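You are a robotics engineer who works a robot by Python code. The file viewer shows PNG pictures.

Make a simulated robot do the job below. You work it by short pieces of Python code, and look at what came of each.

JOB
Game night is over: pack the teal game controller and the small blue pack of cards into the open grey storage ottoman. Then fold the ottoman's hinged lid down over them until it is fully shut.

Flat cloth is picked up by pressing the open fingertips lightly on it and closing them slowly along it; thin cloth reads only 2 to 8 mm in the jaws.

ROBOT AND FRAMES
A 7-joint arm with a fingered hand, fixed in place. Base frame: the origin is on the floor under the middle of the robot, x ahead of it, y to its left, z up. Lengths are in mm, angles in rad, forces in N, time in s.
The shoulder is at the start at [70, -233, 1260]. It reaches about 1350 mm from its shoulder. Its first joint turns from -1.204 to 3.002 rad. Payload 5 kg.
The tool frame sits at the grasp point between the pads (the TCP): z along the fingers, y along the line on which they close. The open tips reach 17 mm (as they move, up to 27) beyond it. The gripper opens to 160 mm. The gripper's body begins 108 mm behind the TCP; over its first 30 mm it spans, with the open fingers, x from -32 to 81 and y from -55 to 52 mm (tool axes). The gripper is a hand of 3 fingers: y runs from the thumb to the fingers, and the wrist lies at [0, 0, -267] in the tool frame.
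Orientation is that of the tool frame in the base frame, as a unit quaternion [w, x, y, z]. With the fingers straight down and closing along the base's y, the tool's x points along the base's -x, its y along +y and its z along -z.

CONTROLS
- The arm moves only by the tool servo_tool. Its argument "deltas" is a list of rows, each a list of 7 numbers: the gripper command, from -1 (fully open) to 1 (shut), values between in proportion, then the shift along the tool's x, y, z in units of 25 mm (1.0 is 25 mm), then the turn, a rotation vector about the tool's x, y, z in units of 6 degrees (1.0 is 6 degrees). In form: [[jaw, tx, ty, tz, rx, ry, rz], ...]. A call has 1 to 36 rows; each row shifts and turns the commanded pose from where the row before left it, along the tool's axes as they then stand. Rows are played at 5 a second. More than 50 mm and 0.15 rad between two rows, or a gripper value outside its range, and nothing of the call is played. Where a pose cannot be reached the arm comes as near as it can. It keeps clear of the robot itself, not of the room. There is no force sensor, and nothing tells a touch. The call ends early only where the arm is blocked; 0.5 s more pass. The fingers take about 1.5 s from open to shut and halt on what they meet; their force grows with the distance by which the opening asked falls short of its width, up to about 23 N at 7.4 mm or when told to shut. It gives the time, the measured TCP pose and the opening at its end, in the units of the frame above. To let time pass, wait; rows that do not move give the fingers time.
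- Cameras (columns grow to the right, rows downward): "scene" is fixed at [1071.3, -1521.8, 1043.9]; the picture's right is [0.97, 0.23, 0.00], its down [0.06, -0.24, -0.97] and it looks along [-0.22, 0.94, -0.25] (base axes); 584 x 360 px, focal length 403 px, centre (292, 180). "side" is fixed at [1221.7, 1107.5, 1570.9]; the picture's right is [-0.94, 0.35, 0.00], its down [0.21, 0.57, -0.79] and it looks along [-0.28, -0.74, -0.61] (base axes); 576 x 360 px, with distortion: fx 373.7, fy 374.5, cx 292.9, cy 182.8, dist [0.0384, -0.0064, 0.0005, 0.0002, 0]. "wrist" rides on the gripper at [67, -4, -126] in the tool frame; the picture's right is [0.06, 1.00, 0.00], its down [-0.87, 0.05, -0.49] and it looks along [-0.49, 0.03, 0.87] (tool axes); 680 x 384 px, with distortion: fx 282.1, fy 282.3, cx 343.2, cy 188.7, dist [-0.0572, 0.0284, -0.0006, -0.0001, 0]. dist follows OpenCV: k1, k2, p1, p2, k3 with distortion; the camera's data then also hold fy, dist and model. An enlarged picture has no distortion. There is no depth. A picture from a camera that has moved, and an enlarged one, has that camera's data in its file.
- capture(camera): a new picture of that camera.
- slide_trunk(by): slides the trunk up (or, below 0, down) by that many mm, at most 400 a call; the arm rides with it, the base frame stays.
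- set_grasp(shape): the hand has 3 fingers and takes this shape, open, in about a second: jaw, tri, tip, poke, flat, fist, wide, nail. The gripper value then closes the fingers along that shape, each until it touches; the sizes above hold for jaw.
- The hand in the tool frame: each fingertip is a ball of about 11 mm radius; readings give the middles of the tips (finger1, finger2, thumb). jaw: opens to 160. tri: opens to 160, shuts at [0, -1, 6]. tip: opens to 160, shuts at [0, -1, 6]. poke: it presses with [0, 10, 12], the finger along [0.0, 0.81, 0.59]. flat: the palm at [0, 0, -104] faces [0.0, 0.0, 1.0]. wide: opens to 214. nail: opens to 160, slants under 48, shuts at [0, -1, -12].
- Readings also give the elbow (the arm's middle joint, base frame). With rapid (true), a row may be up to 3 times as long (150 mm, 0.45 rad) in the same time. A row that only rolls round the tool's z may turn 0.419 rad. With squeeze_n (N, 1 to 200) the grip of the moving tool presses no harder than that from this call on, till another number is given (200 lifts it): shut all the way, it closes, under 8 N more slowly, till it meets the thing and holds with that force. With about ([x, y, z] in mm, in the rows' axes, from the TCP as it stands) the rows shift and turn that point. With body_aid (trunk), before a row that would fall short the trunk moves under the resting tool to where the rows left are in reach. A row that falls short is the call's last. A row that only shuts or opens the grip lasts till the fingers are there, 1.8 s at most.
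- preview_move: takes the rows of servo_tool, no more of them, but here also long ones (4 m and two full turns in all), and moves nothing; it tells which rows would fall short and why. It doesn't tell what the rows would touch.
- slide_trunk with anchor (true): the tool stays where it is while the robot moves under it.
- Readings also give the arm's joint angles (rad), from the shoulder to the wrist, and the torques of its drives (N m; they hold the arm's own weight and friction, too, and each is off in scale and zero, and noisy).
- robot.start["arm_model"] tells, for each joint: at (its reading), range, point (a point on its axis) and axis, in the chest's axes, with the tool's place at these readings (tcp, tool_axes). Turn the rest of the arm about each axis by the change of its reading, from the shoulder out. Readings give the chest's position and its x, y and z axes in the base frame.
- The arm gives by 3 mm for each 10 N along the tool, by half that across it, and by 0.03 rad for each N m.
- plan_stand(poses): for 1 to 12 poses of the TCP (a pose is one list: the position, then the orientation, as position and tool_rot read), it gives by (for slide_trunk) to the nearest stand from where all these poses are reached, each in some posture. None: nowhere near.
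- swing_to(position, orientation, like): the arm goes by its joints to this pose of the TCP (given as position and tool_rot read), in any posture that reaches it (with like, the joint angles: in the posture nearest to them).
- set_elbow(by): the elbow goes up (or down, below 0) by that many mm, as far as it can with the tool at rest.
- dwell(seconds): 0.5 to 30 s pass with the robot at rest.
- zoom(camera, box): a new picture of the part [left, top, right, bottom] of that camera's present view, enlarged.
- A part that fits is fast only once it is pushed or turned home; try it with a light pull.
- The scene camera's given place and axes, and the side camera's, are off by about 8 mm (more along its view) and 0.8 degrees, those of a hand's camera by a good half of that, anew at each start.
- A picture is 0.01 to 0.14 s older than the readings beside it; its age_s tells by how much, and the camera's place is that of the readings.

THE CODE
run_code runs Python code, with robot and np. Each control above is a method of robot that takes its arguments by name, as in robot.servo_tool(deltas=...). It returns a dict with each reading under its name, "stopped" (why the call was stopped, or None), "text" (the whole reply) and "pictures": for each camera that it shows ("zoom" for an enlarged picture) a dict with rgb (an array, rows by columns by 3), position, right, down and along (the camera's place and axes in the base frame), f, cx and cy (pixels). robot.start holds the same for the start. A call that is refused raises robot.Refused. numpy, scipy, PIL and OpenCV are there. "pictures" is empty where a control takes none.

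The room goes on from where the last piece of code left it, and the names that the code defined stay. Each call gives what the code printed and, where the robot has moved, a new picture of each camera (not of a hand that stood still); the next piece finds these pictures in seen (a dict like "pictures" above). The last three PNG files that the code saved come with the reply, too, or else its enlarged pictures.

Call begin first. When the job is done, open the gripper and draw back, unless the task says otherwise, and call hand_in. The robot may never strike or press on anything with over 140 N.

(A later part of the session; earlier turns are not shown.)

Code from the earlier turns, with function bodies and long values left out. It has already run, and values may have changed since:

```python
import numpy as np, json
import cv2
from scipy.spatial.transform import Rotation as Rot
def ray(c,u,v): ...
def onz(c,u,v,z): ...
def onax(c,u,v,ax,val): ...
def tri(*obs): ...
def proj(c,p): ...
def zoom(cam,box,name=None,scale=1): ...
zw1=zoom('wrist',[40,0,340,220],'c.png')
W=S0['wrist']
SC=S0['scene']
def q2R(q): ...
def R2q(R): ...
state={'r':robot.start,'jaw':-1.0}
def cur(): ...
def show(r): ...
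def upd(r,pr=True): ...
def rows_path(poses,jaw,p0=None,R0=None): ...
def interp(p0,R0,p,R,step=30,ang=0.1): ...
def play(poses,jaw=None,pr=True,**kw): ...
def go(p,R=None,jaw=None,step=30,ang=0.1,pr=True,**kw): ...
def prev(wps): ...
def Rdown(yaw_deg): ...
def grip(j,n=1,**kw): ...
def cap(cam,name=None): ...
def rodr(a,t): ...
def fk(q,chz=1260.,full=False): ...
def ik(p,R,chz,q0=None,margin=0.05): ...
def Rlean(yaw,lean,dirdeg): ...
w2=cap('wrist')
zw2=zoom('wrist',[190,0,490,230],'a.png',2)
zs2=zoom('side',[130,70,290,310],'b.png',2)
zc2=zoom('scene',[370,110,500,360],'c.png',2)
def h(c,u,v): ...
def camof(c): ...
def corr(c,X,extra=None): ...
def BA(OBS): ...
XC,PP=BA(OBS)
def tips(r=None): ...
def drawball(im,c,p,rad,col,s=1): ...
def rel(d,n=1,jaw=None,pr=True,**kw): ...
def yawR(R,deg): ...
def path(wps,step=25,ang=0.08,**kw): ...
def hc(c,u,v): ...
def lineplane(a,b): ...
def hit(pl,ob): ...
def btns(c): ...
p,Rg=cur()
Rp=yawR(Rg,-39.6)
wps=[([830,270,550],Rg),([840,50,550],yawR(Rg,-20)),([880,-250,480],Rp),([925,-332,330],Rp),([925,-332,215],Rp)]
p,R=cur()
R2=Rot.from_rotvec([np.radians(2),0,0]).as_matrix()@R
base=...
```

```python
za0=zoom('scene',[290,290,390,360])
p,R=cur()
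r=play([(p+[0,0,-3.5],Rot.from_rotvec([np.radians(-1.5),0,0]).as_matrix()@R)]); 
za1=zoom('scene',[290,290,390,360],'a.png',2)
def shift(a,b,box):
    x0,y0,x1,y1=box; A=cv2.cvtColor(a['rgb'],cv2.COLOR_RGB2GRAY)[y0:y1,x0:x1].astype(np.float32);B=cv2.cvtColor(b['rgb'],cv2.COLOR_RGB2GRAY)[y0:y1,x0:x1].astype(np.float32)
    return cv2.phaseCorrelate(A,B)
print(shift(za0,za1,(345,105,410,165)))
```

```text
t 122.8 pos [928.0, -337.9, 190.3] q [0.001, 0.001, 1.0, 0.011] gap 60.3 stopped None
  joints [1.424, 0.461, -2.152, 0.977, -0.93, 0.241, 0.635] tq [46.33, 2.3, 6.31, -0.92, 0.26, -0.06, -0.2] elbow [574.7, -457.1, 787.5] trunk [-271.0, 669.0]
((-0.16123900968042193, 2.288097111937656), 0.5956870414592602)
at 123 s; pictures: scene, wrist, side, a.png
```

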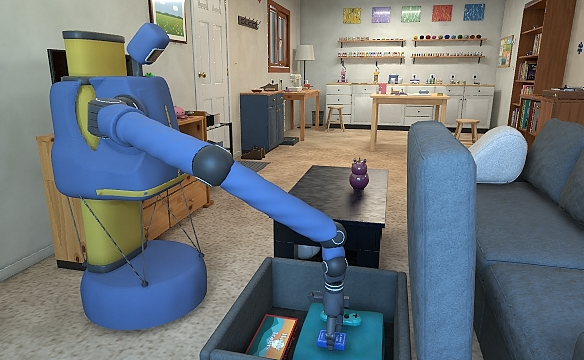

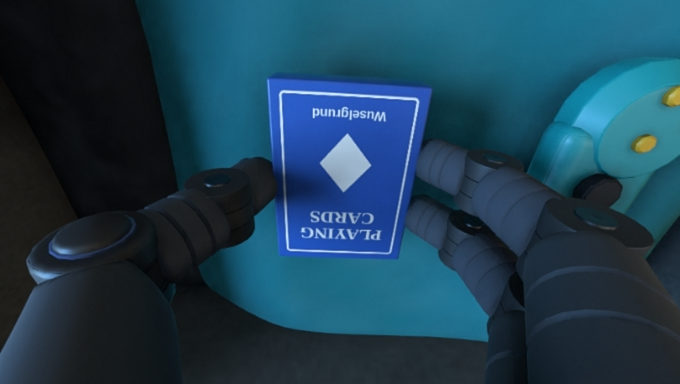

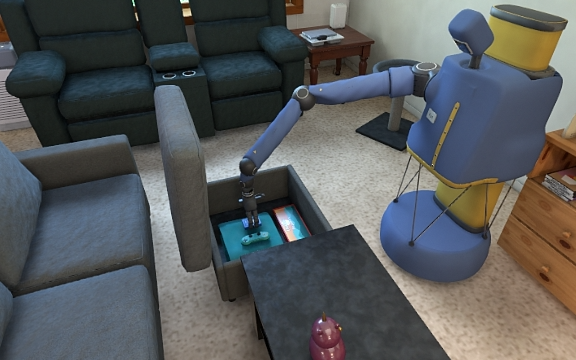

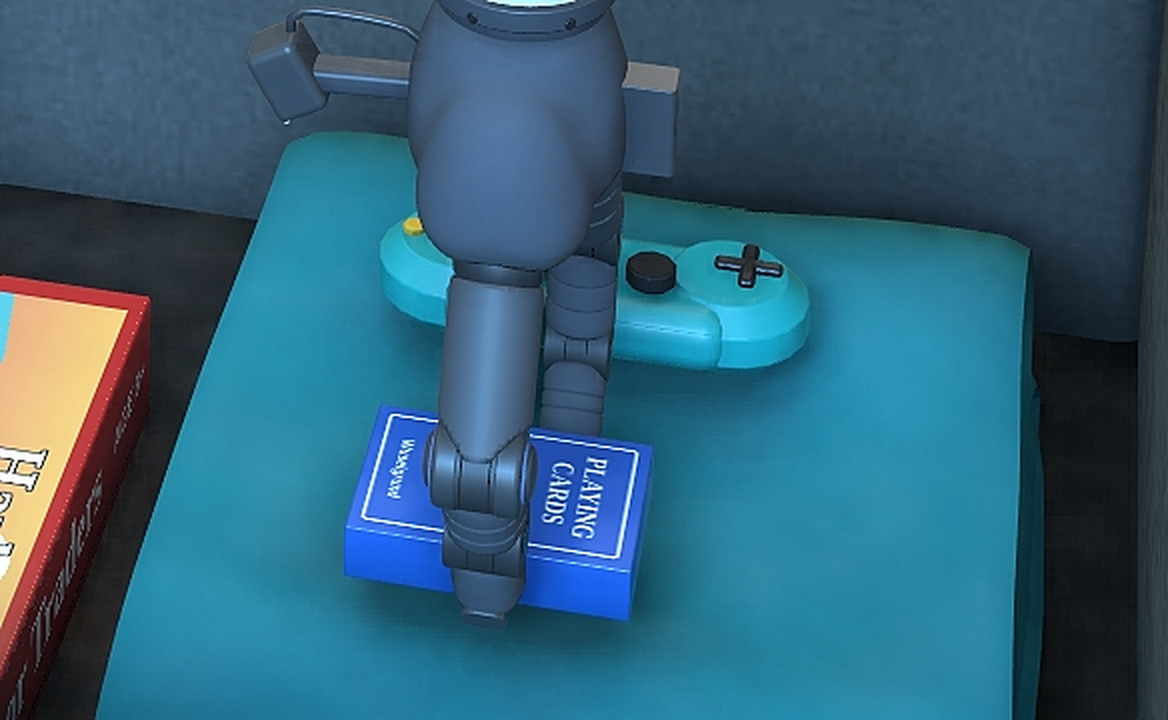

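```python
grip(0.1);grip(-0.1)
p,R=cur()
go(p+[0,0,60],R,step=12)
go([860,-310,520],Rlean(0,12,0),step=30,jaw=-0.1)
grip(-1)
zoom('scene',[270,270,410,360],'a.png',2)
wL1=cap('wrist'); 
```

```text
t 123.9 pos [927.9, -337.8, 190.0] q [0.001, 0.001, 1.0, 0.014] gap 71.2 stopped None
  joints [1.424, 0.463, -2.15, 0.977, -0.929, 0.241, 0.635] tq [47.86, 2.07, 7.1, -1.48, 0.28, -0.12, -0.23] elbow [574.7, -457.1, 787.5] trunk [-271.0, 669.0]
t 124.8 pos [927.8, -337.9, 190.0] q [0.001, 0.001, 1.0, 0.012] gap 89.1 stopped None
  joints [1.424, 0.463, -2.152, 0.977, -0.93, 0.241, 0.635] tq [47.94, 1.73, 6.43, -1.95, 0.23, -0.12, -0.23] elbow [574.7, -457.1, 787.5] trunk [-271.0, 669.0]
t 126.2 pos [928.2, -337.6, 248.9] q [0.002, 0.0, 1.0, 0.013] gap 88.1 stopped None
  joints [1.496, 0.508, -2.122, 1.073, -0.993, 0.222, 0.651] tq [47.86, 0.18, 7.09, -1.29, 0.19, -0.06, -0.24] elbow [575.2, -482.5, 828.0] trunk [-271.0, 669.0]
t 128.7 pos [860.5, -311.4, 518.3] q [0.1, 0.0, 0.995, -0.002] gap 88.1 stopped None
  joints [1.871, 0.75, -2.051, 1.695, -1.154, 0.012, 0.93] tq [41.31, -9.07, 11.63, -0.95, 0.82, -0.3, -0.28] elbow [491.0, -591.4, 991.1] trunk [-271.0, 669.0]
t 129.7 pos [860.9, -311.3, 518.5] q [0.1, 0.0, 0.995, -0.002] gap 159.9 stopped None
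  joints [1.871, 0.75, -2.051, 1.693, -1.155, 0.016, 0.93] tq [40.73, -7.71, 10.6, -0.27, 0.6, -0.3, -0.25] elbow [491.0, -591.4, 991.1] trunk [-271.0, 669.0]
at 130 s; pictures: scene, wrist, side, a.png
```

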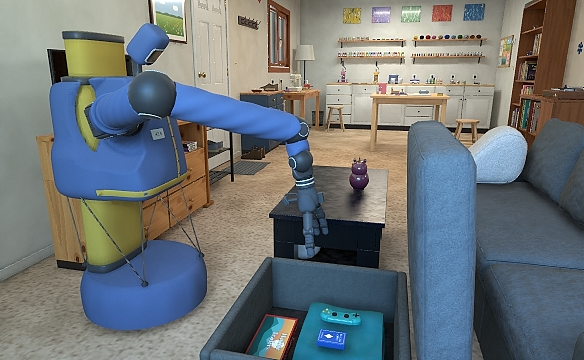

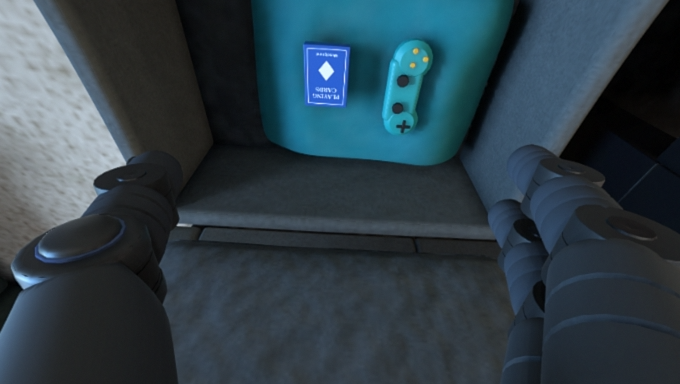

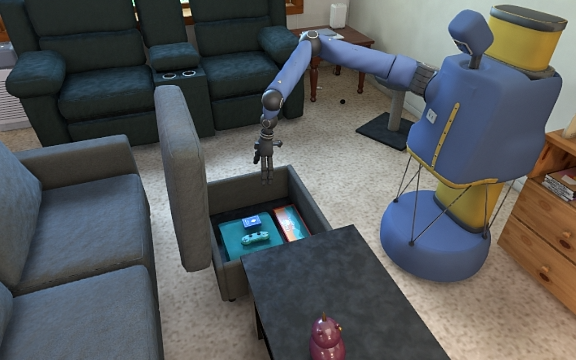

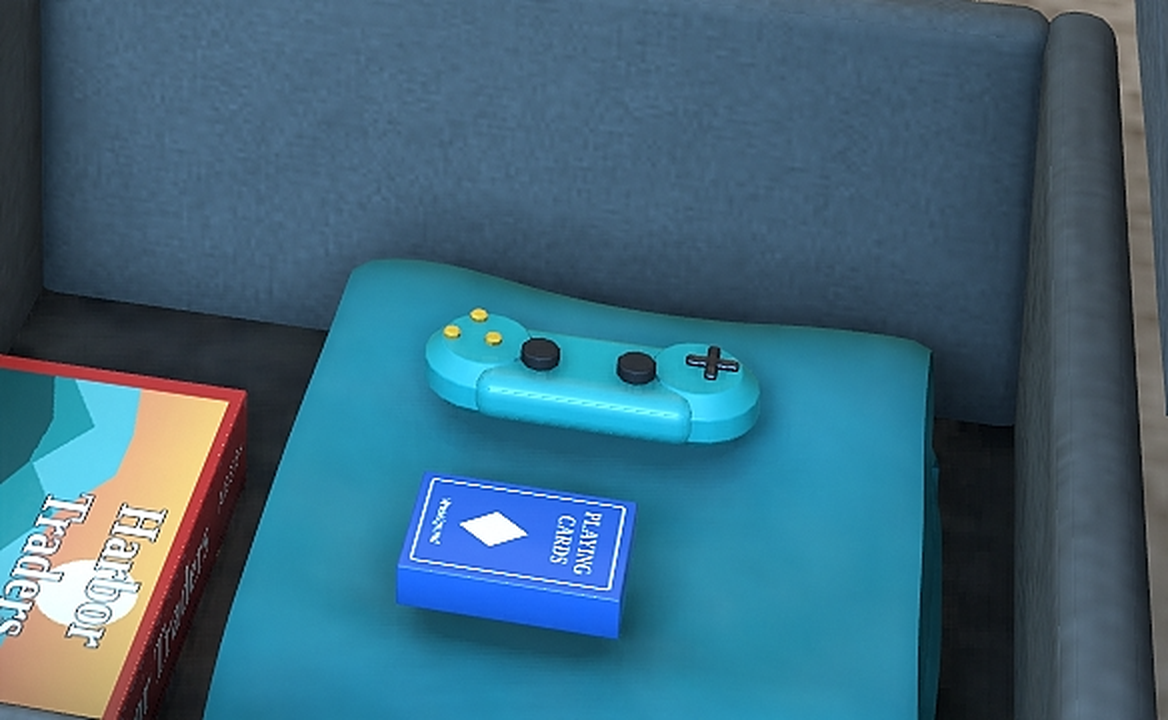

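```python
zl1=zoom('side',[150,215,270,310],'a.png',2)
zl2=zoom('side',[130,78,230,178],'b.png',2)
zl3=zoom('scene',[390,112,500,192],'c.png',2)
```

```text
at 130 s; pictures: a.png, b.png, c.png
```

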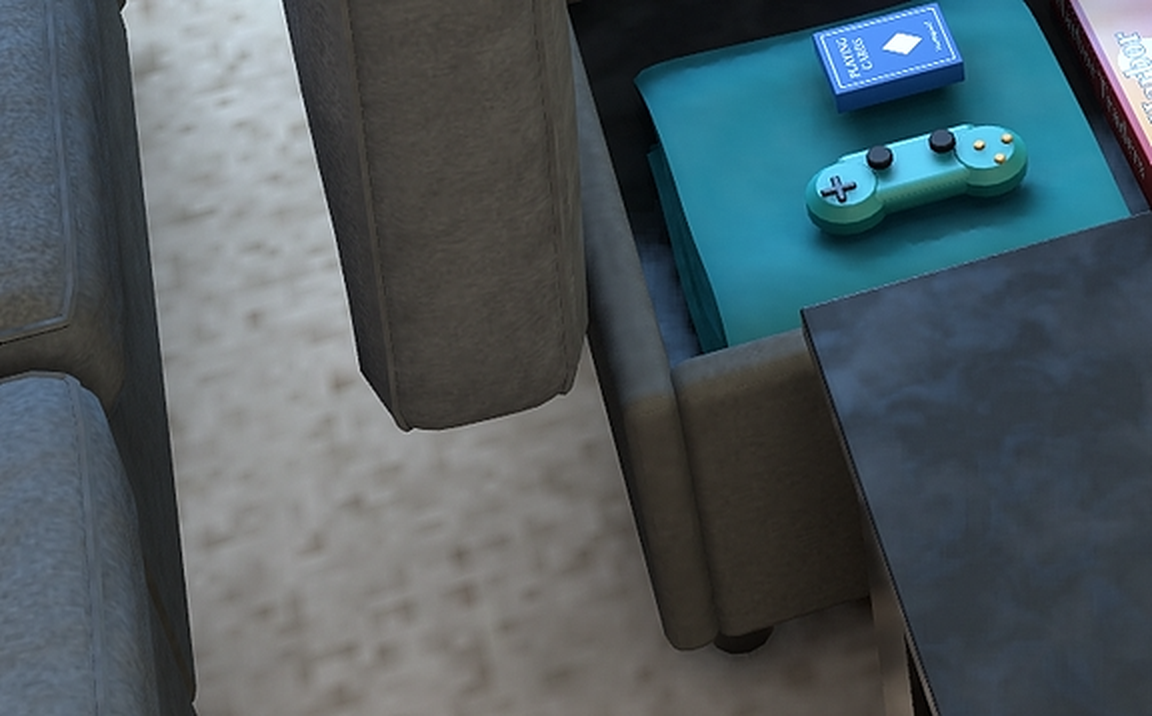

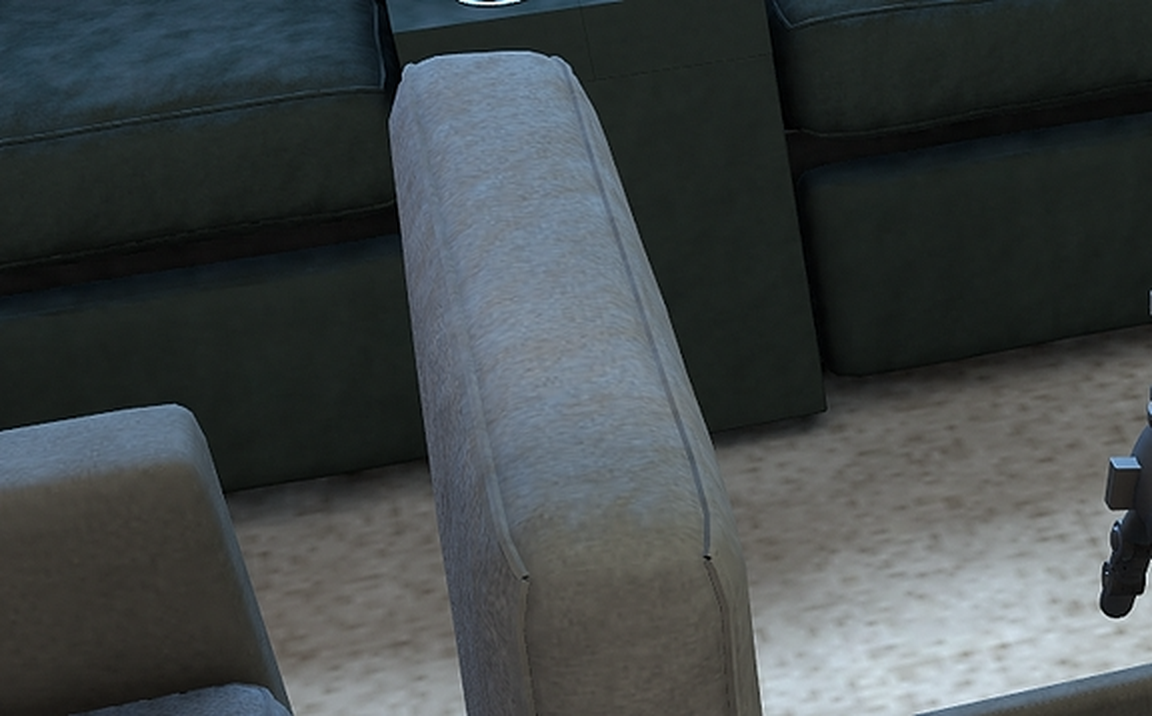

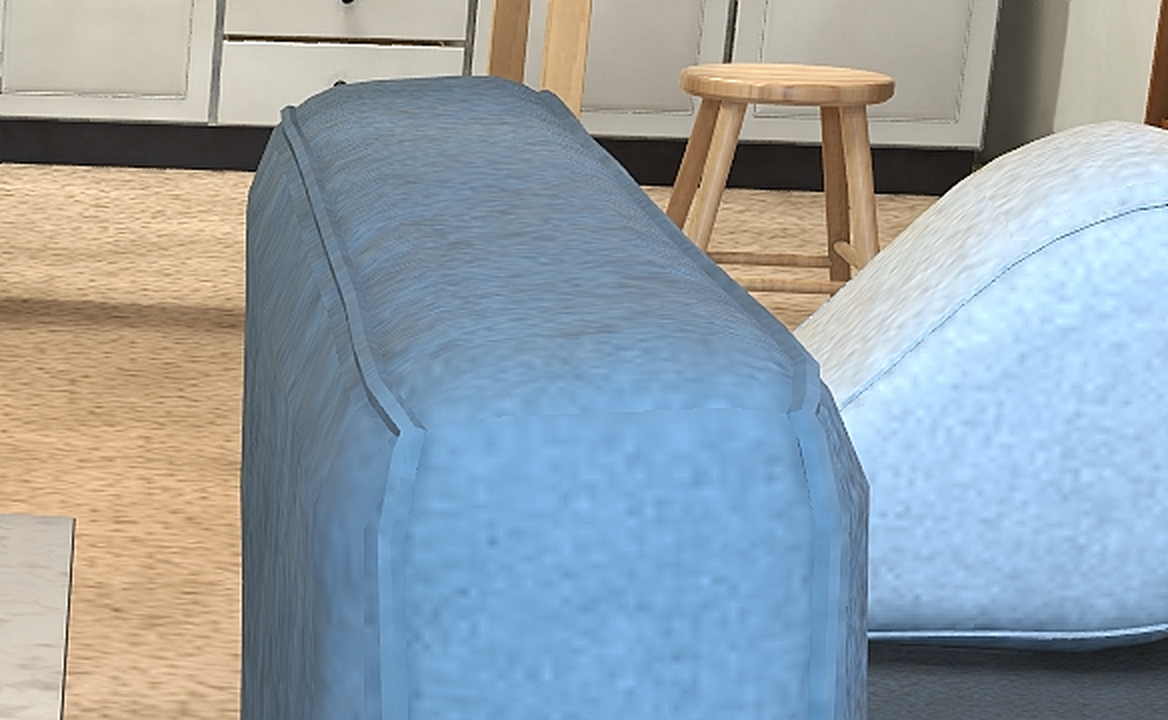

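```python
def c2(c,u,v): return (corr(c,XC),u,v)
print('top -y under',tri(hc(zl2,560,60),hc(zl3,408,432)))
print('top -y outer',tri(hc(zl2,410,66),hc(zl3,802,412)))
print('top +y under',tri(hc(zl2,708,558),hc(zl3,289,108),c2(w2,478,351)))
print('top +y outer',tri(hc(zl2,526,578),hc(zl3,548,93)))
print('bot +y under',tri(hc(zl1,565,392),hc(zw2,930,652),c2(W,291,207)))
for uv in ((565,392),(405,428)): print('bot at y=-8',onax(*hc(zl1,*uv),1,-8))
for uv in ((360,370),(587,325),(300,70),(578,100)): print('silh at y=-35',onax(*hc(zl1,*uv),1,-35))
for uv in ((389,122),): print('silh',onax(*hc(zl2,*uv),1,-590))
for uv in ((748,570),(468,715)): print('silh',onax(*hc(zl2,*uv),1,-35))
for uv in ((868,490),(868,700)): print('scene silh outer',onax(*hc(zl3,*uv),1,-590))
for uv in ((248,200),(243,480),(243,715)): print('scene silh under',onax(*hc(zl3,*uv),1,-40),onax(*hc(zl3,*uv),1,-300))
print('far wall +y end',[onax(*hc(zl1,*uv),1,3) for uv in ((620,405),(675,395),(668,640),(716,640))])
print('rim near -y',tri(c2(zw1,122,15),hc(zs2,815,284),hc(zc2,68,700)))
print('rim near +y',tri(c2(zw1,528,45),hc(zc2,260,425)))
print('rim far -y',tri(hc(zw2,330,572),c2(SC,408,359)))
print('rim far +y',tri(hc(zw2,928,600),c2(zw1,520,336),hc(zc2,645,468)))
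```

```text
top -y under (array([1144.01 , -624.894,  865.952]), array([1.076, 1.076]))
top -y outer (array([1232.259, -624.399,  875.377]), array([1.633, 1.633]))
top +y under (array([1146.155,  -11.62 ,  867.253]), array([4.261, 5.237, 2.858]))
top +y outer (array([1235.314,   -1.854,  878.352]), array([4.844, 4.844]))
bot +y under (array([1191.395,   -4.077,  318.406]), array([1.388, 2.205, 2.997]))
bot at y=-8 [1192.075   -8.     312.255]
bot at y=-8 [1279.688   -8.     318.975]
silh at y=-35 [1296.066  -35.     344.454]
silh at y=-35 [1171.93   -35.     331.395]
silh at y=-35 [1285.111  -35.     569.132]
silh at y=-35 [1153.409  -35.     502.457]
silh [1253.456 -590.     855.922]
silh [1129.025  -35.     836.982]
silh [1271.892  -35.     786.554]
scene silh outer [1253.59 -590.    850.28]
scene silh outer [1259.201 -590.     798.56 ]
scene silh under [1129.046  -40.     838.692] [1118.364 -300.     874.569]
scene silh under [1135.026  -40.     727.276] [1123.282 -300.     782.937]
scene silh under [1141.849  -40.     630.56 ] [1128.893 -300.     703.396]
far wall +y end [array([1164.467,    3.   ,  301.737]), array([1133.558,    3.   ,  297.259]), array([1163.465,    3.   ,   81.377]), array([1135.157,    3.   ,   67.234])]
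rim near -y (array([ 594.86 , -624.728,  288.308]), array([3.628, 3.255, 0.805]))
rim near +y (array([594.48 ,  20.191, 279.268]), array([0.918, 0.918]))
rim far -y (array([1132.652, -603.912,  347.047]), array([16.246, 16.246]))
rim far +y (array([1146.239,   -7.411,  290.217]), array([1.31 , 1.444, 2.671]))
at 130 s; pictures: none, as the robot has not moved
```

```python
H=np.array([1176.,0,287.])
def lidf(th):
    t=np.radians(th); return np.array([-np.cos(t),0,np.sin(t)]),np.array([np.sin(t),0,np.cos(t)])
def lidpose(th,r,b,phi,y=-270,psi=0):
    l,n=lidf(th); p=H+r*l+b*n+[0,y,0]; f=np.radians(phi)
    z=-l*np.cos(f)+n*np.sin(f); yv=-l*np.sin(f)-n*np.cos(f); x=np.cross(yv,z)
    R=np.array([x,yv,z]).T
    if psi: R=Rot.from_rotvec(n*np.radians(psi)).as_matrix()@R
    return p,R
qn=np.array(state['r']['joint angles'])
for phi in (0,5,10,15,20):
    p,R=lidpose(85.2,540,62,phi)
    res=[]
    for chz in (900,1000,1100,1200):
        best=min([ik(p,R,chz,q0,margin=0.03) for q0 in (qn,np.array([1.6,0.2,-1.5,0.6,-1.0,0,0.]),np.array([1.6,0.2,-0.5,0.6,-0.3,-1.0,0.]))],key=lambda s:s[1]); res.append(round(float(best[1]),1))
    print(phi,p,res,best[0])
for y in (-270,-400):
 for chz in (1000,800,620):
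  q=qn.copy();print('chz',chz,'y',y)
  for th,phi in ((85,15),(75,8),(60,0),(45,0),(30,0),(15,0),(3,0),(3,-15),(3,-30)):
    p,R=lidpose(th,545,62,phi,y); q,e=ik(p,R,chz,q,margin=0.03); print('  ',th,phi,p,round(e,1),q,fk(q,chz,True)[2][3])
```

```text
0 [1192.597 -270.     830.294] [27.4, 17.7, 14.6, 18.4] [ 1.408  0.053 -0.02   0.139 -0.214 -1.42  -2.972]
5 [1192.597 -270.     830.294] [10.1, 0.3, 0.0, 1.3] [ 1.405  0.055 -0.027  0.14  -0.217 -1.366 -2.972]
10 [1192.597 -270.     830.294] [0.0, 0.0, 0.0, 0.0] [ 1.413  0.108 -0.225  0.143 -0.735 -1.195 -2.449]
15 [1192.597 -270.     830.294] [0.0, 0.0, 0.0, 0.0] [ 1.703  0.137 -2.536  0.556 -0.718  0.626 -0.749]
20 [1192.597 -270.     830.294] [0.0, 0.0, 0.0, 0.0] [ 1.645  0.254 -2.069  0.619 -0.931  0.233 -1.038]
chz 1000 y -270
   85 15 [1190.264 -270.     835.33 ] 0.0 [ 1.88   0.105 -2.536  0.488 -0.931  0.788 -0.894] [ 614.43  -270.232 1141.849]
   75 8 [1094.831 -270.     829.476] 0.0 [ 2.091  0.361 -2.403  1.15  -0.862  0.4   -0.681] [ 548.414 -407.289 1241.92 ]
   60 0 [ 957.194 -270.     789.984] 0.0 [ 2.213  0.582 -2.399  1.704 -0.803  0.007 -0.489] [ 474.212 -520.007 1267.976]
   45 0 [ 834.467 -270.     716.214] 0.0 [ 2.19   0.743 -2.469  2.132 -0.683 -0.583 -0.406] [ 437.591 -595.396 1225.675]
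   30 0 [ 735.016 -270.     613.194] 0.0 [ 1.82   0.947 -2.536  2.316  0.208 -1.171 -1.26 ] [ 413.335 -675.807 1055.708]
   15 0 [ 665.617 -270.     487.944] 0.0 [ 0.799  0.947 -1.981  2.154  1.436 -0.743 -2.596] [ 315.696 -668.104  741.484]
   3 0 [ 634.992 -270.     377.438] 0.0 [ 0.405  0.835 -1.697  1.839  1.436 -0.349 -2.531] [ 225.725 -623.828  626.831]
   3 -15 [ 634.992 -270.     377.438] 0.0 [ 0.467  0.92  -1.69   2.001  1.256 -0.624 -2.52 ] [ 233.254 -656.878  668.398]
   3 -30 [ 634.992 -270.     377.438] 0.0 [ 0.559  1.005 -1.654  2.113  0.915 -0.913 -2.319] [ 244.429 -686.56   716.817]
chz 800 y -270
   85 15 [1190.264 -270.     835.33 ] 30.8 [ 2.012  0.058 -2.536  0.342 -1.128  0.901 -1.076] [ 592.263 -244.064 1012.366]
   75 8 [1094.831 -270.     829.476] 0.0 [ 2.212  0.279 -2.353  0.912 -1.11   0.608 -0.885] [ 525.429 -361.475 1106.495]
   60 0 [ 957.194 -270.     789.984] 0.0 [ 2.377  0.576 -2.27   1.589 -1.025  0.226 -0.579] [ 425.194 -514.534 1134.877]
   45 0 [ 834.467 -270.     716.214] 0.0 [ 2.43   0.794 -2.297  2.117 -0.948 -0.283 -0.359] [ 359.967 -613.322 1097.631]
   30 0 [ 735.016 -270.     613.194] 0.0 [ 2.282  0.897 -2.388  2.449 -0.86  -0.922 -0.286] [ 369.414 -655.474 1021.503]
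   15 0 [ 665.617 -270.     487.944] 4.1 [ 1.648  0.852 -2.2    2.483 -1.436 -1.726  0.267] [ 464.102 -635.168  808.907]
   3 0 [ 634.992 -270.     377.438] 43.9 [ 1.604  0.642 -2.536  2.338 -1.039 -1.977  0.224] [ 534.268 -551.651  784.833]
   3 -15 [ 634.992 -270.     377.438] 0.0 [ 1.64   0.656 -2.536  2.392 -1.164 -1.849  0.317] [ 529.871 -558.323  801.292]
   3 -30 [ 634.992 -270.     377.438] 8.1 [ 1.76   0.554 -2.536  2.444 -1.436 -1.483  0.64 ] [ 556.819 -509.87   861.939]
chz 620 y -270
   85 15 [1190.264 -270.     835.33 ] 79.5 [ 2.168  0.064 -2.536  0.354 -1.143  0.924 -1.084] [ 552.785 -247.044  911.07 ]
   75 8 [1094.831 -270.     829.476] 16.8 [ 2.231  0.067 -2.536  0.414 -1.351  0.954 -1.221] [ 533.482 -248.789  940.833]
   60 0 [ 957.194 -270.     789.984] 0.0 [ 2.509  0.47  -2.258  1.345 -1.171  0.466 -0.73 ] [ 393.859 -460.928 1021.003]
   45 0 [ 834.467 -270.     716.214] 0.0 [ 2.625  0.752 -2.222  1.971 -1.069  0.007 -0.414] [ 303.333 -594.141  983.918]
   30 0 [ 735.016 -270.     613.194] 0.0 [ 2.609  0.897 -2.282  2.416 -1.049 -0.519 -0.191] [ 281.341 -653.472  929.323]
   15 0 [ 665.617 -270.     487.944] 75.9 [ 0.565  0.779 -0.189  2.483 -1.436 -1.13  -1.002] [ 318.458 -622.231  298.681]
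   3 0 [ 634.992 -270.     377.438] 41.6 [ 1.547  0.918 -2.09   2.483 -1.436 -1.977  0.185] [ 437.449 -658.778  593.241]
   3 -15 [ 634.992 -270.     377.438] 68.8 [ 1.957  0.646 -2.536  2.483 -1.436 -1.638  0.582] [ 509.824 -553.474  765.981]
   3 -30 [ 634.992 -270.     377.438] 62.5 [ 1.258  1.088 -1.201  2.483 -1.436 -0.907 -0.365] [ 352.697 -713.632  543.659]
chz 1000 y -400
   85 15 [1190.264 -400.     835.33 ] 4.1 [ 1.807  0.175 -2.536  0.289 -0.999  0.862 -1.125] [ 619.417 -309.483 1100.626]
   75 8 [1094.831 -400.     829.476] 0.0 [ 2.066  0.497 -2.372  1.08  -0.908  0.406 -0.882] [ 528.967 -477.563 1217.231]
   60 0 [ 957.194 -400.     789.984] 0.0 [ 2.201  0.775 -2.374  1.652 -0.839  0.023 -0.718] [ 425.457 -607.091 1225.956]
   45 0 [ 834.467 -400.     716.214] 0.0 [ 2.194  1.047 -2.444  2.082 -0.646 -0.505 -0.754] [ 332.581 -706.879 1153.263]
   30 0 [ 735.016 -400.     613.194] 0.0 [ 1.861  1.269 -2.536  2.262  0.2   -0.888 -1.478] [ 259.122 -762.424 1024.559]
   15 0 [ 665.617 -400.     487.944] 0.0 [ 1.174  1.097 -2.445  2.102  1.351 -0.673 -2.227] [ 315.565 -721.388  866.629]
   3 0 [ 634.992 -400.     377.438] 0.0 [ 0.531  1.001 -1.873  1.785  1.436 -0.338 -2.284] [ 229.79  -686.037  707.558]
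   3 -15 [ 634.992 -400.     377.438] 0.0 [ 0.623  1.115 -1.88   1.956  1.162 -0.547 -2.23 ] [ 224.481 -721.067  767.078]
   3 -30 [ 634.992 -400.     377.438] 0.0 [ 0.745  1.219 -1.847  2.07   0.724 -0.747 -2.005] [ 217.55  -747.173  826.174]
chz 800 y -400
   85 15 [1190.264 -400.     835.33 ] 38.9 [ 2.005  0.177 -2.536  0.324 -1.115  0.889 -1.196] [ 588.83  -310.649 1006.616]
   75 8 [1094.831 -400.     829.476] 0.0 [ 2.197  0.378 -2.389  0.827 -1.131  0.639 -1.064] [ 517.563 -416.234 1089.633]
   60 0 [ 957.194 -400.     789.984] 0.0 [ 2.395  0.723 -2.312  1.537 -1.039  0.241 -0.776] [ 388.011 -583.273 1105.905]
   45 0 [ 834.467 -400.     716.214] 0.0 [ 2.475  1.034 -2.341  2.064 -0.939 -0.242 -0.644] [ 283.437 -701.209 1028.539]
   30 0 [ 735.016 -400.     613.194] 0.0 [ 2.36   1.34  -2.43   2.388 -0.661 -0.764 -0.883] [ 198.273 -773.657  888.61 ]
   15 0 [ 665.617 -400.     487.944] 0.0 [ 1.634  1.375 -2.528  2.426  0.984 -0.807 -2.201] [ 203.206 -779.138  778.169]
   3 0 [ 634.992 -400.     377.438] 0.0 [ 0.847  1.216 -2.059  2.217  1.436 -0.446 -2.466] [ 228.624 -747.633  637.564]
   3 -15 [ 634.992 -400.     377.438] 0.0 [ 0.976  1.339 -2.039  2.331  1.074 -0.706 -2.306] [ 195.062 -771.438  695.96 ]
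   3 -30 [ 634.992 -400.     377.438] 0.0 [ 1.17   1.458 -1.937  2.385  0.308 -0.904 -1.775] [ 155.741 -786.628  749.961]
chz 620 y -400
   85 15 [1190.264 -400.     835.33 ] 87.8 [ 2.161  0.175 -2.536  0.333 -1.143  0.896 -1.21 ] [ 550.715 -309.162  904.679]
   75 8 [1094.831 -400.     829.476] 25.4 [ 2.224  0.189 -2.536  0.389 -1.35   0.921 -1.355] [ 531.034 -316.995  933.55 ]
   60 0 [ 957.194 -400.     789.984] 0.0 [ 2.518  0.592 -2.304  1.283 -1.198  0.469 -0.921] [ 372.505 -522.643  996.976]
   45 0 [ 834.467 -400.     716.214] 0.0 [ 2.666  0.944 -2.274  1.918 -1.089  0.023 -0.656] [ 253.907 -670.671  922.805]
   30 0 [ 735.016 -400.     613.194] 0.0 [ 2.68   1.25  -2.321  2.353 -1.026 -0.45  -0.604] [ 184.214 -756.857  790.974]
   15 0 [ 665.617 -400.     487.944] 37.5 [ 2.475  1.673 -2.536  2.483 -0.31  -0.795 -1.421] [  72.892 -793.378  573.351]
   3 0 [ 634.992 -400.     377.438] 9.1 [ 1.542  1.371 -2.536  2.483  1.328 -0.601 -2.466] [ 202.235 -778.73   585.876]
   3 -15 [ 634.992 -400.     377.438] 31.6 [-0.741  2.078 -0.257  2.483  1.064 -0.798 -1.886] [ 276.106 -728.082  791.218]
   3 -30 [ 634.992 -400.     377.438] 27.6 [-0.517  2.536 -0.392  2.483  0.522 -0.749 -1.012] [ 325.203 -564.303  997.504]
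at 130 s; pictures: none, as the robot has not moved
```

```python
YL=-350
r=go([880,-330,760],Rlean(60,18,0),step=35)
r=upd(robot.slide_trunk(by=160))
p1,R1=lidpose(85.2,650,62,16,YL)
r=go([960,YL,960],R1,step=30)
r=upd(robot.set_grasp(shape='wide')); state['jaw']=-1; print(r['fingertips'])
sched=[(85.2,548,15),(80,548,12),(75,548,8),(70,548,4),(60,548,0),(50,548,0),(40,548,0),(35,548,0),(30,548,0),(25,548,0),(20,548,0),(15,550,0),(10,555,0),(5,560,0),(2.5,565,0)]
wps=[(p1,R1)]+[lidpose(th,rr,62,phi,YL) for th,rr,phi in sched]+[lidpose(2.5,640,62,0,YL)]
prev(wps)
```

```text
t 132.3 pos [876.6, -330.3, 761.0] q [0.136, -0.496, 0.854, -0.08] gap 159.9 stopped None
  joints [2.217, 0.754, -2.091, 1.693, -1.257, 0.195, -0.145] tq [37.41, -15.74, 10.27, -3.92, 0.76, -0.39, -0.16] elbow [425.8, -591.1, 1125.8] trunk [-271.0, 669.0]
t 134.8 pos [878.0, -331.4, 920.5] q [0.136, -0.495, 0.854, -0.079] gap 159.9 stopped None
  joints [2.218, 0.752, -2.089, 1.695, -1.258, 0.195, -0.141] tq [38.06, -15.95, 10.35, -4.1, 0.81, -0.4, -0.19] elbow [425.7, -594.1, 1284.3] trunk [-431.0, 509.0]
t 136.9 pos [958.6, -348.2, 960.1] q [0.13, -0.694, 0.696, -0.129] gap 159.9 stopped None
  joints [2.229, 0.663, -2.154, 1.478, -1.189, 0.257, -0.771] tq [40.81, -14.36, 10.34, -4.81, 0.91, -0.55, -0.22] elbow [447.5, -555.2, 1307.1] trunk [-431.0, 509.0]
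t 137.8 pos [958.5, -348.2, 960.2] q [0.13, -0.694, 0.696, -0.129] gap 213.2 stopped None
  joints [2.229, 0.663, -2.154, 1.478, -1.19, 0.257, -0.771] tq [40.64, -15.79, 9.96, -4.93, 0.98, -0.43, -0.25] elbow [447.5, -555.2, 1307.1] trunk [-431.0, 509.0]
[[14.8, 117.7, -10.5], [-15.1, 117.8, -10.9], [0.3, -119.2, -15.1]]
every row is in reach
fingertips at the last pose, as now bent (base frame): [[522.0, -366.0, 261.0], [522.0, -336.0, 261.0], [529.0, -351.0, 498.0]]
at 138 s; pictures: scene, wrist, side
```

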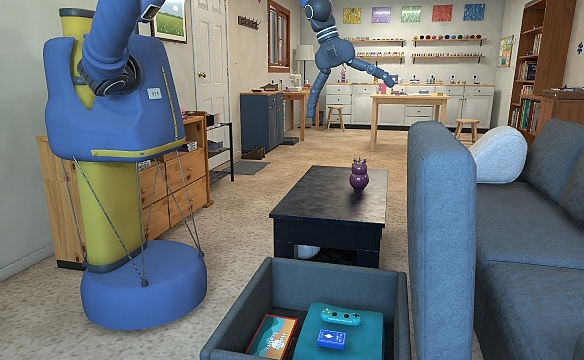

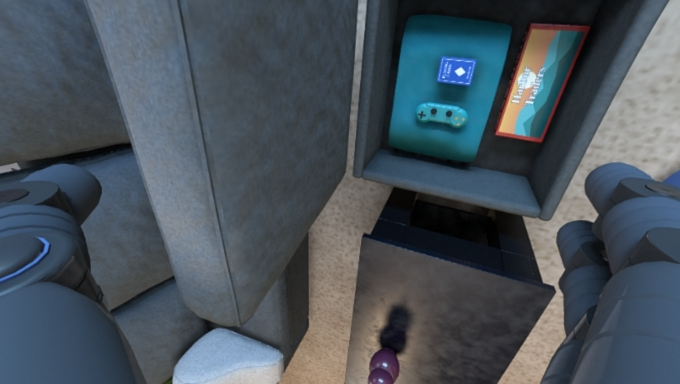

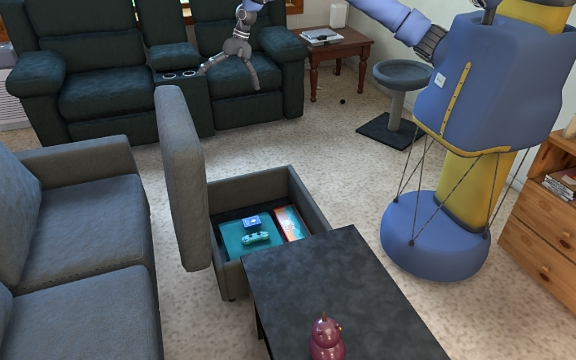

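```python
go(p1+[0,0,10],R1,step=25,jaw=-0.7)
print(state['r']['fingertips'],tips())
zoom('scene',[370,30,510,170],'a.png',2);zoom('side',[130,30,240,140],'b.png',2)
```

```text
t 141.3 pos [1183.4, -349.0, 951.9] q [-0.13, 0.697, -0.693, 0.127] gap 182.9 stopped None
  joints [1.881, 0.113, -2.52, 0.269, -1.126, 0.88, -1.18] tq [53.31, -2.75, 0.28, -9.03, 1.16, -0.31, -0.18] elbow [611.5, -275.6, 1185.0] trunk [-431.0, 509.0]
[[14.9, 100.9, -0.6], [-15.1, 100.7, 0.2], [0.4, -103.5, -1.2]] [[1089.052 -364.386  916.335]
 [1089.335 -334.382  915.754]
 [1279.63  -348.91   990.028]]
at 141 s; pictures: scene, wrist, side, a.png, b.png
```

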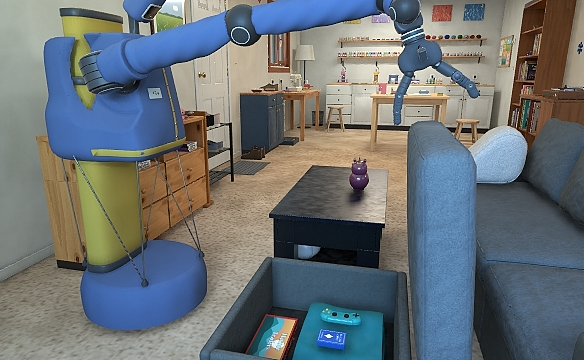

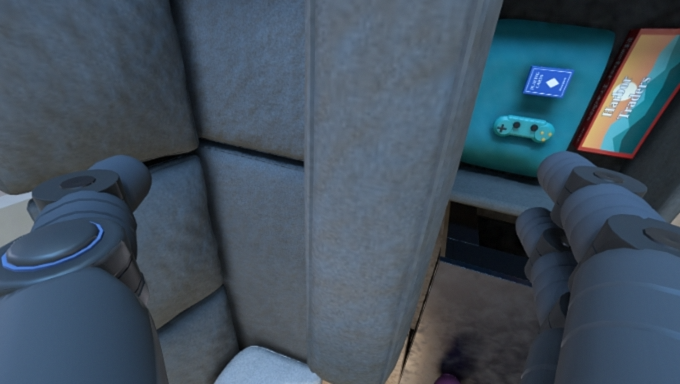

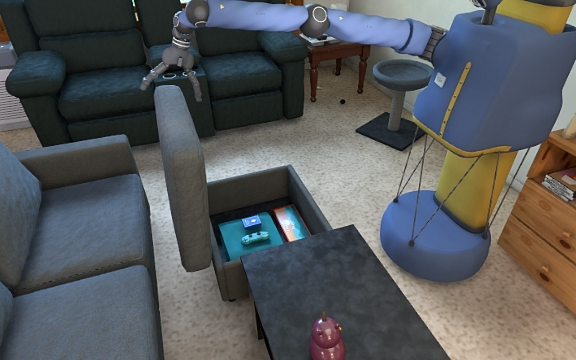

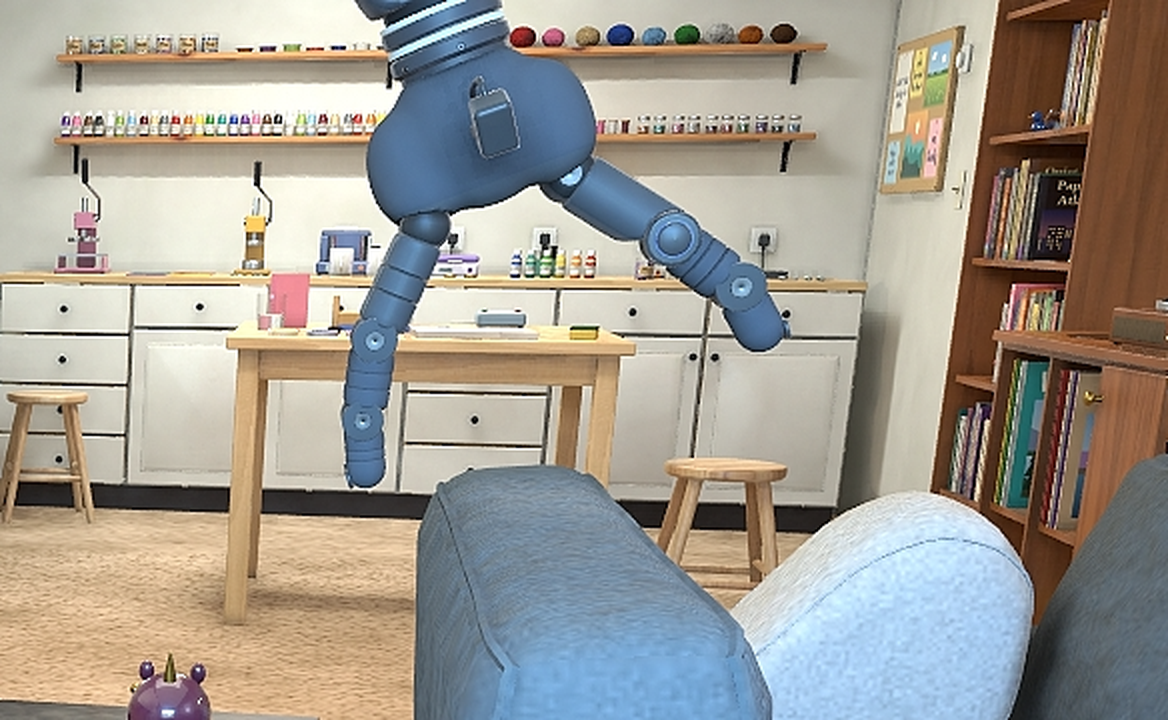

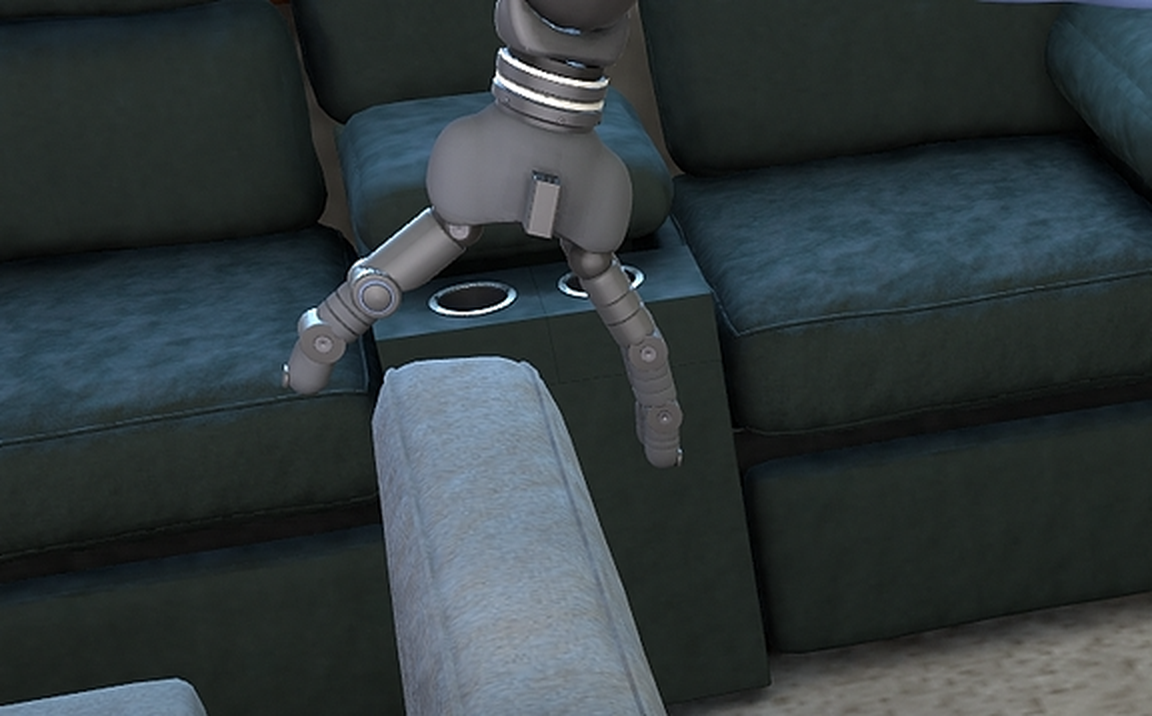

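```python
zt1=zoom('scene',[370,30,510,170]);zt2=zoom('side',[130,30,240,140])
T=tips()
print(T[0],tri(hc(zt1,364,467),hc(zt2,660,432)),T[2],tri(hc(zt1,760,328),hc(zt2,308,372)))
pg,Rg=lidpose(85.2,546,62,14,YL)
prev([(pg,Rg)])
go(lidpose(85.2,585,62,15,YL)[0],Rg,step=15)
go(pg,Rg,step=8)
print(state['r']['fingertips'],tips())
zoom('scene',[380,70,500,170],'a.png',2);zoom('side',[130,60,230,150],'b.png',2)
```

```text
[1089.052 -364.386  916.335] (array([1085.175, -360.743,  918.89 ]), array([0.539, 0.539])) [1279.63  -348.91   990.028] (array([1276.079, -347.568,  992.835]), array([0.206, 0.206]))
would fall short: row 1 (row 1: joint 3 at its end (1 is at the shoulder); short by 115.0 mm and 0.035 rad; another posture of the arm reaches the last pose; with body_aid the robot looks for a place from which the rows are in reach)
fingertips at the last pose, as now bent (base frame): [[1096.0, -366.0, 803.0], [1096.0, -336.0, 803.0], [1289.0, -352.0, 870.0]]
t 142.4 pos [1181.3, -350.6, 951.4] q [-0.129, 0.696, -0.694, 0.128] gap 182.9 stopped None
  joints [1.883, 0.12, -2.478, 0.269, -1.157, 0.841, -1.21] tq [54.45, -3.52, 0.13, -8.41, 1.26, -0.33, -0.27] elbow [611.9, -274.8, 1185.4] trunk [-431.0, 509.0]
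t 145.9 pos [1192.9, -350.4, 835.1] q [0.116, -0.696, 0.699, -0.116] gap 182.9 stopped None
  joints [1.784, 0.133, -2.503, 0.305, -1.019, 0.817, -1.089] tq [55.44, -1.56, 0.13, -9.89, 0.99, -0.29, -0.16] elbow [622.0, -288.2, 1129.8] trunk [-431.0, 509.0]
[[14.9, 100.9, -0.6], [-15.1, 100.7, 0.2], [0.4, -103.5, -1.2]] [[1097.176 -364.877  803.   ]
 [1097.749 -334.879  802.328]
 [1290.438 -351.232  869.734]]
at 146 s; pictures: scene, wrist, side, a.png, b.png
```

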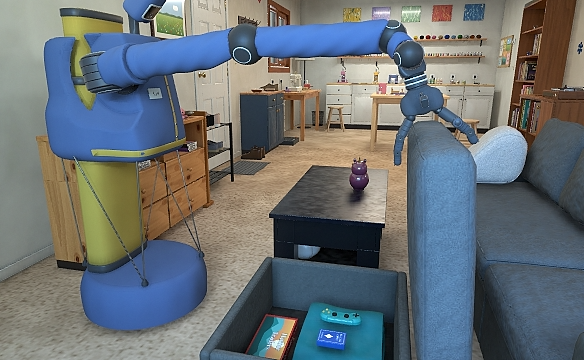

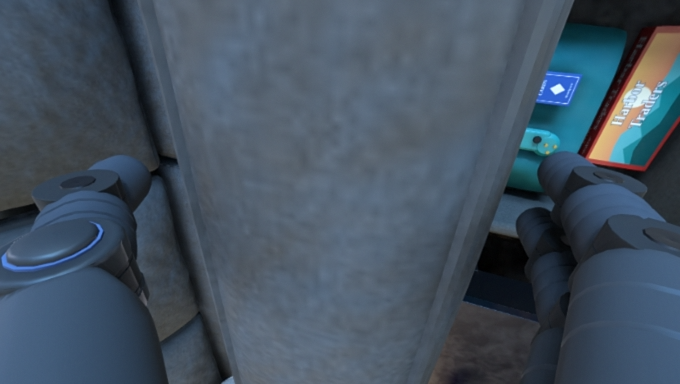

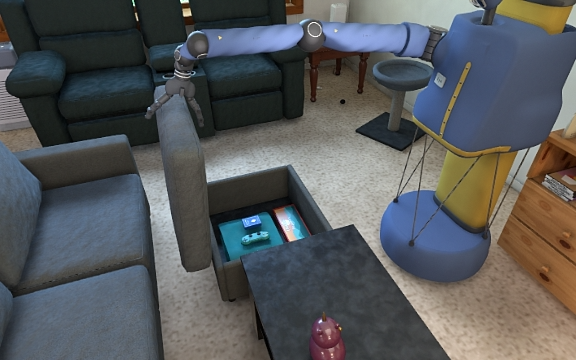

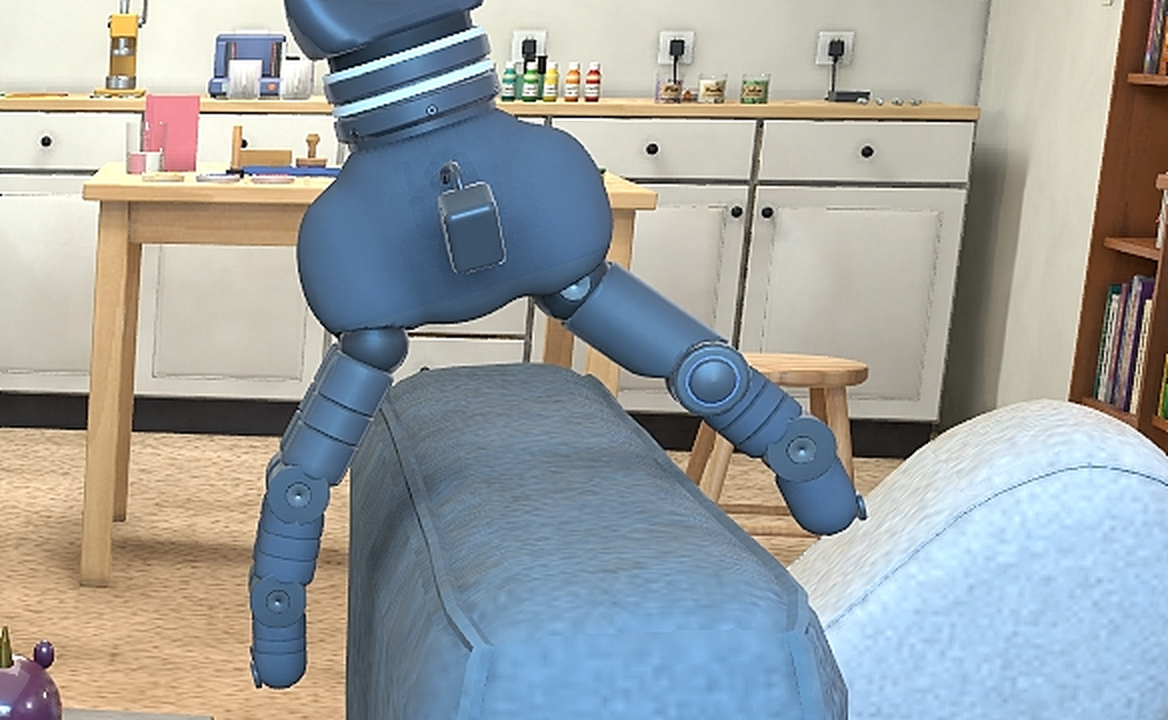

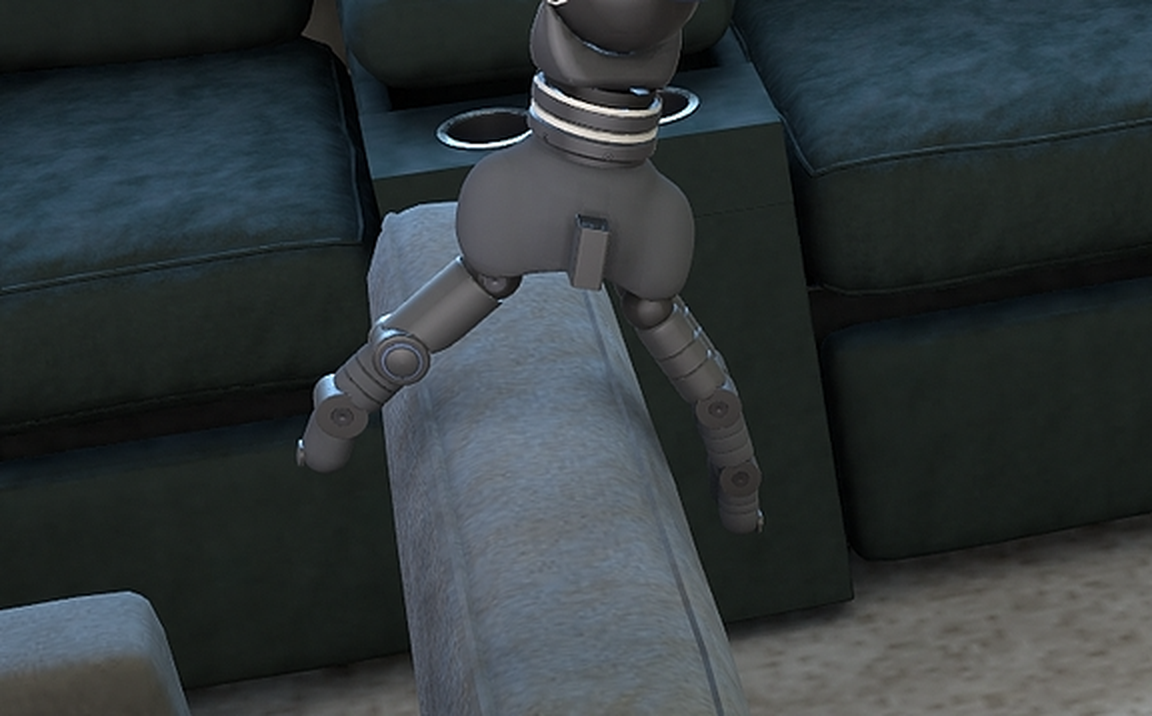

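```python
def play(poses,jaw=None,pr=True,**kw):
    if jaw is None: jaw=state['jaw']
    state['jaw']=jaw
    for i in range(0,len(poses),36):
        ch=poses[i:i+36]
        r=robot.servo_tool(deltas=rows_path(ch,jaw),**kw); upd(r,False)
        p,R=cur(); ep=np.linalg.norm(p-ch[-1][0]); ea=np.linalg.norm(Rot.from_matrix(R.T@ch[-1][1]).as_rotvec())
        r['off']=bool(r['stopped']) or ep>12 or ea>0.08
        if r['off']: print('OFF by',ep,ea,r['text']); break
    if pr: show(r)
    return r
H=np.array([1180.,0,288.])
def lidco(p,th): 
    l,n=lidf(th); return np.array([(p-H)@l,(p-H)@n])
pg,Rg=lidpose(85.2,536,62,14.5,YL)
go(pg,Rg,step=5)
grip(-0.4,squeeze_n=8); print(state['r']['fingertips'],[lidco(t,85.2) for t in tips()])
grip(0.2,squeeze_n=8); grip(0.2,3); print(state['r']['fingertips'],[lidco(t,85.2) for t in tips()])
zoom('scene',[380,70,500,170],'a.png',2);zoom('side',[130,60,230,150],'b.png',2)
```

```text
t 146.6 pos [1197.1, -351.4, 828.1] q [-0.119, 0.699, -0.696, 0.117] gap 182.9 stopped None
  joints [1.772, 0.133, -2.505, 0.298, -0.998, 0.82, -1.086] tq [55.72, -1.92, -0.04, -9.57, 0.95, -0.28, -0.29] elbow [625.0, -287.8, 1124.1] trunk [-431.0, 509.0]
t 147.9 pos [1197.1, -351.4, 828.1] q [-0.119, 0.699, -0.696, 0.117] gap 150.8 stopped None
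  joints [1.772, 0.133, -2.503, 0.298, -0.998, 0.819, -1.086] tq [54.7, -1.98, -0.15, -9.8, 1.05, -0.36, -0.26] elbow [625.0, -287.8, 1124.1] trunk [-431.0, 509.0]
[[14.4, 83.0, 7.0], [-14.9, 83.6, 7.1], [1.0, -85.3, 6.1]] [array([509.312, -16.35 ]), array([509.138, -17.037]), array([552.084, 146.374])]
t 149.2 pos [1194.5, -350.8, 826.2] q [-0.118, 0.698, -0.696, 0.116] gap 131.6 stopped None
  joints [1.772, 0.134, -2.498, 0.302, -1.004, 0.813, -1.089] tq [58.44, -2.35, 0.03, -11.31, 2.7, -1.07, -0.27] elbow [627.1, -286.6, 1123.7] trunk [-431.0, 509.0]
t 150.0 pos [1194.5, -350.8, 826.2] q [-0.118, 0.698, -0.696, 0.116] gap 131.1 stopped None
  joints [1.772, 0.134, -2.499, 0.302, -1.004, 0.815, -1.089] tq [58.53, -3.58, 0.26, -11.27, 2.84, -0.89, -0.2] elbow [627.1, -286.6, 1123.7] trunk [-431.0, 509.0]
[[14.8, 77.3, 6.0], [-15.0, 76.9, 5.1], [0.2, -74.8, 6.0]] [array([510.207, -13.911]), array([511.255, -13.836]), array([547.706, 133.459])]
at 150 s; pictures: scene, wrist, side, a.png, b.png
```

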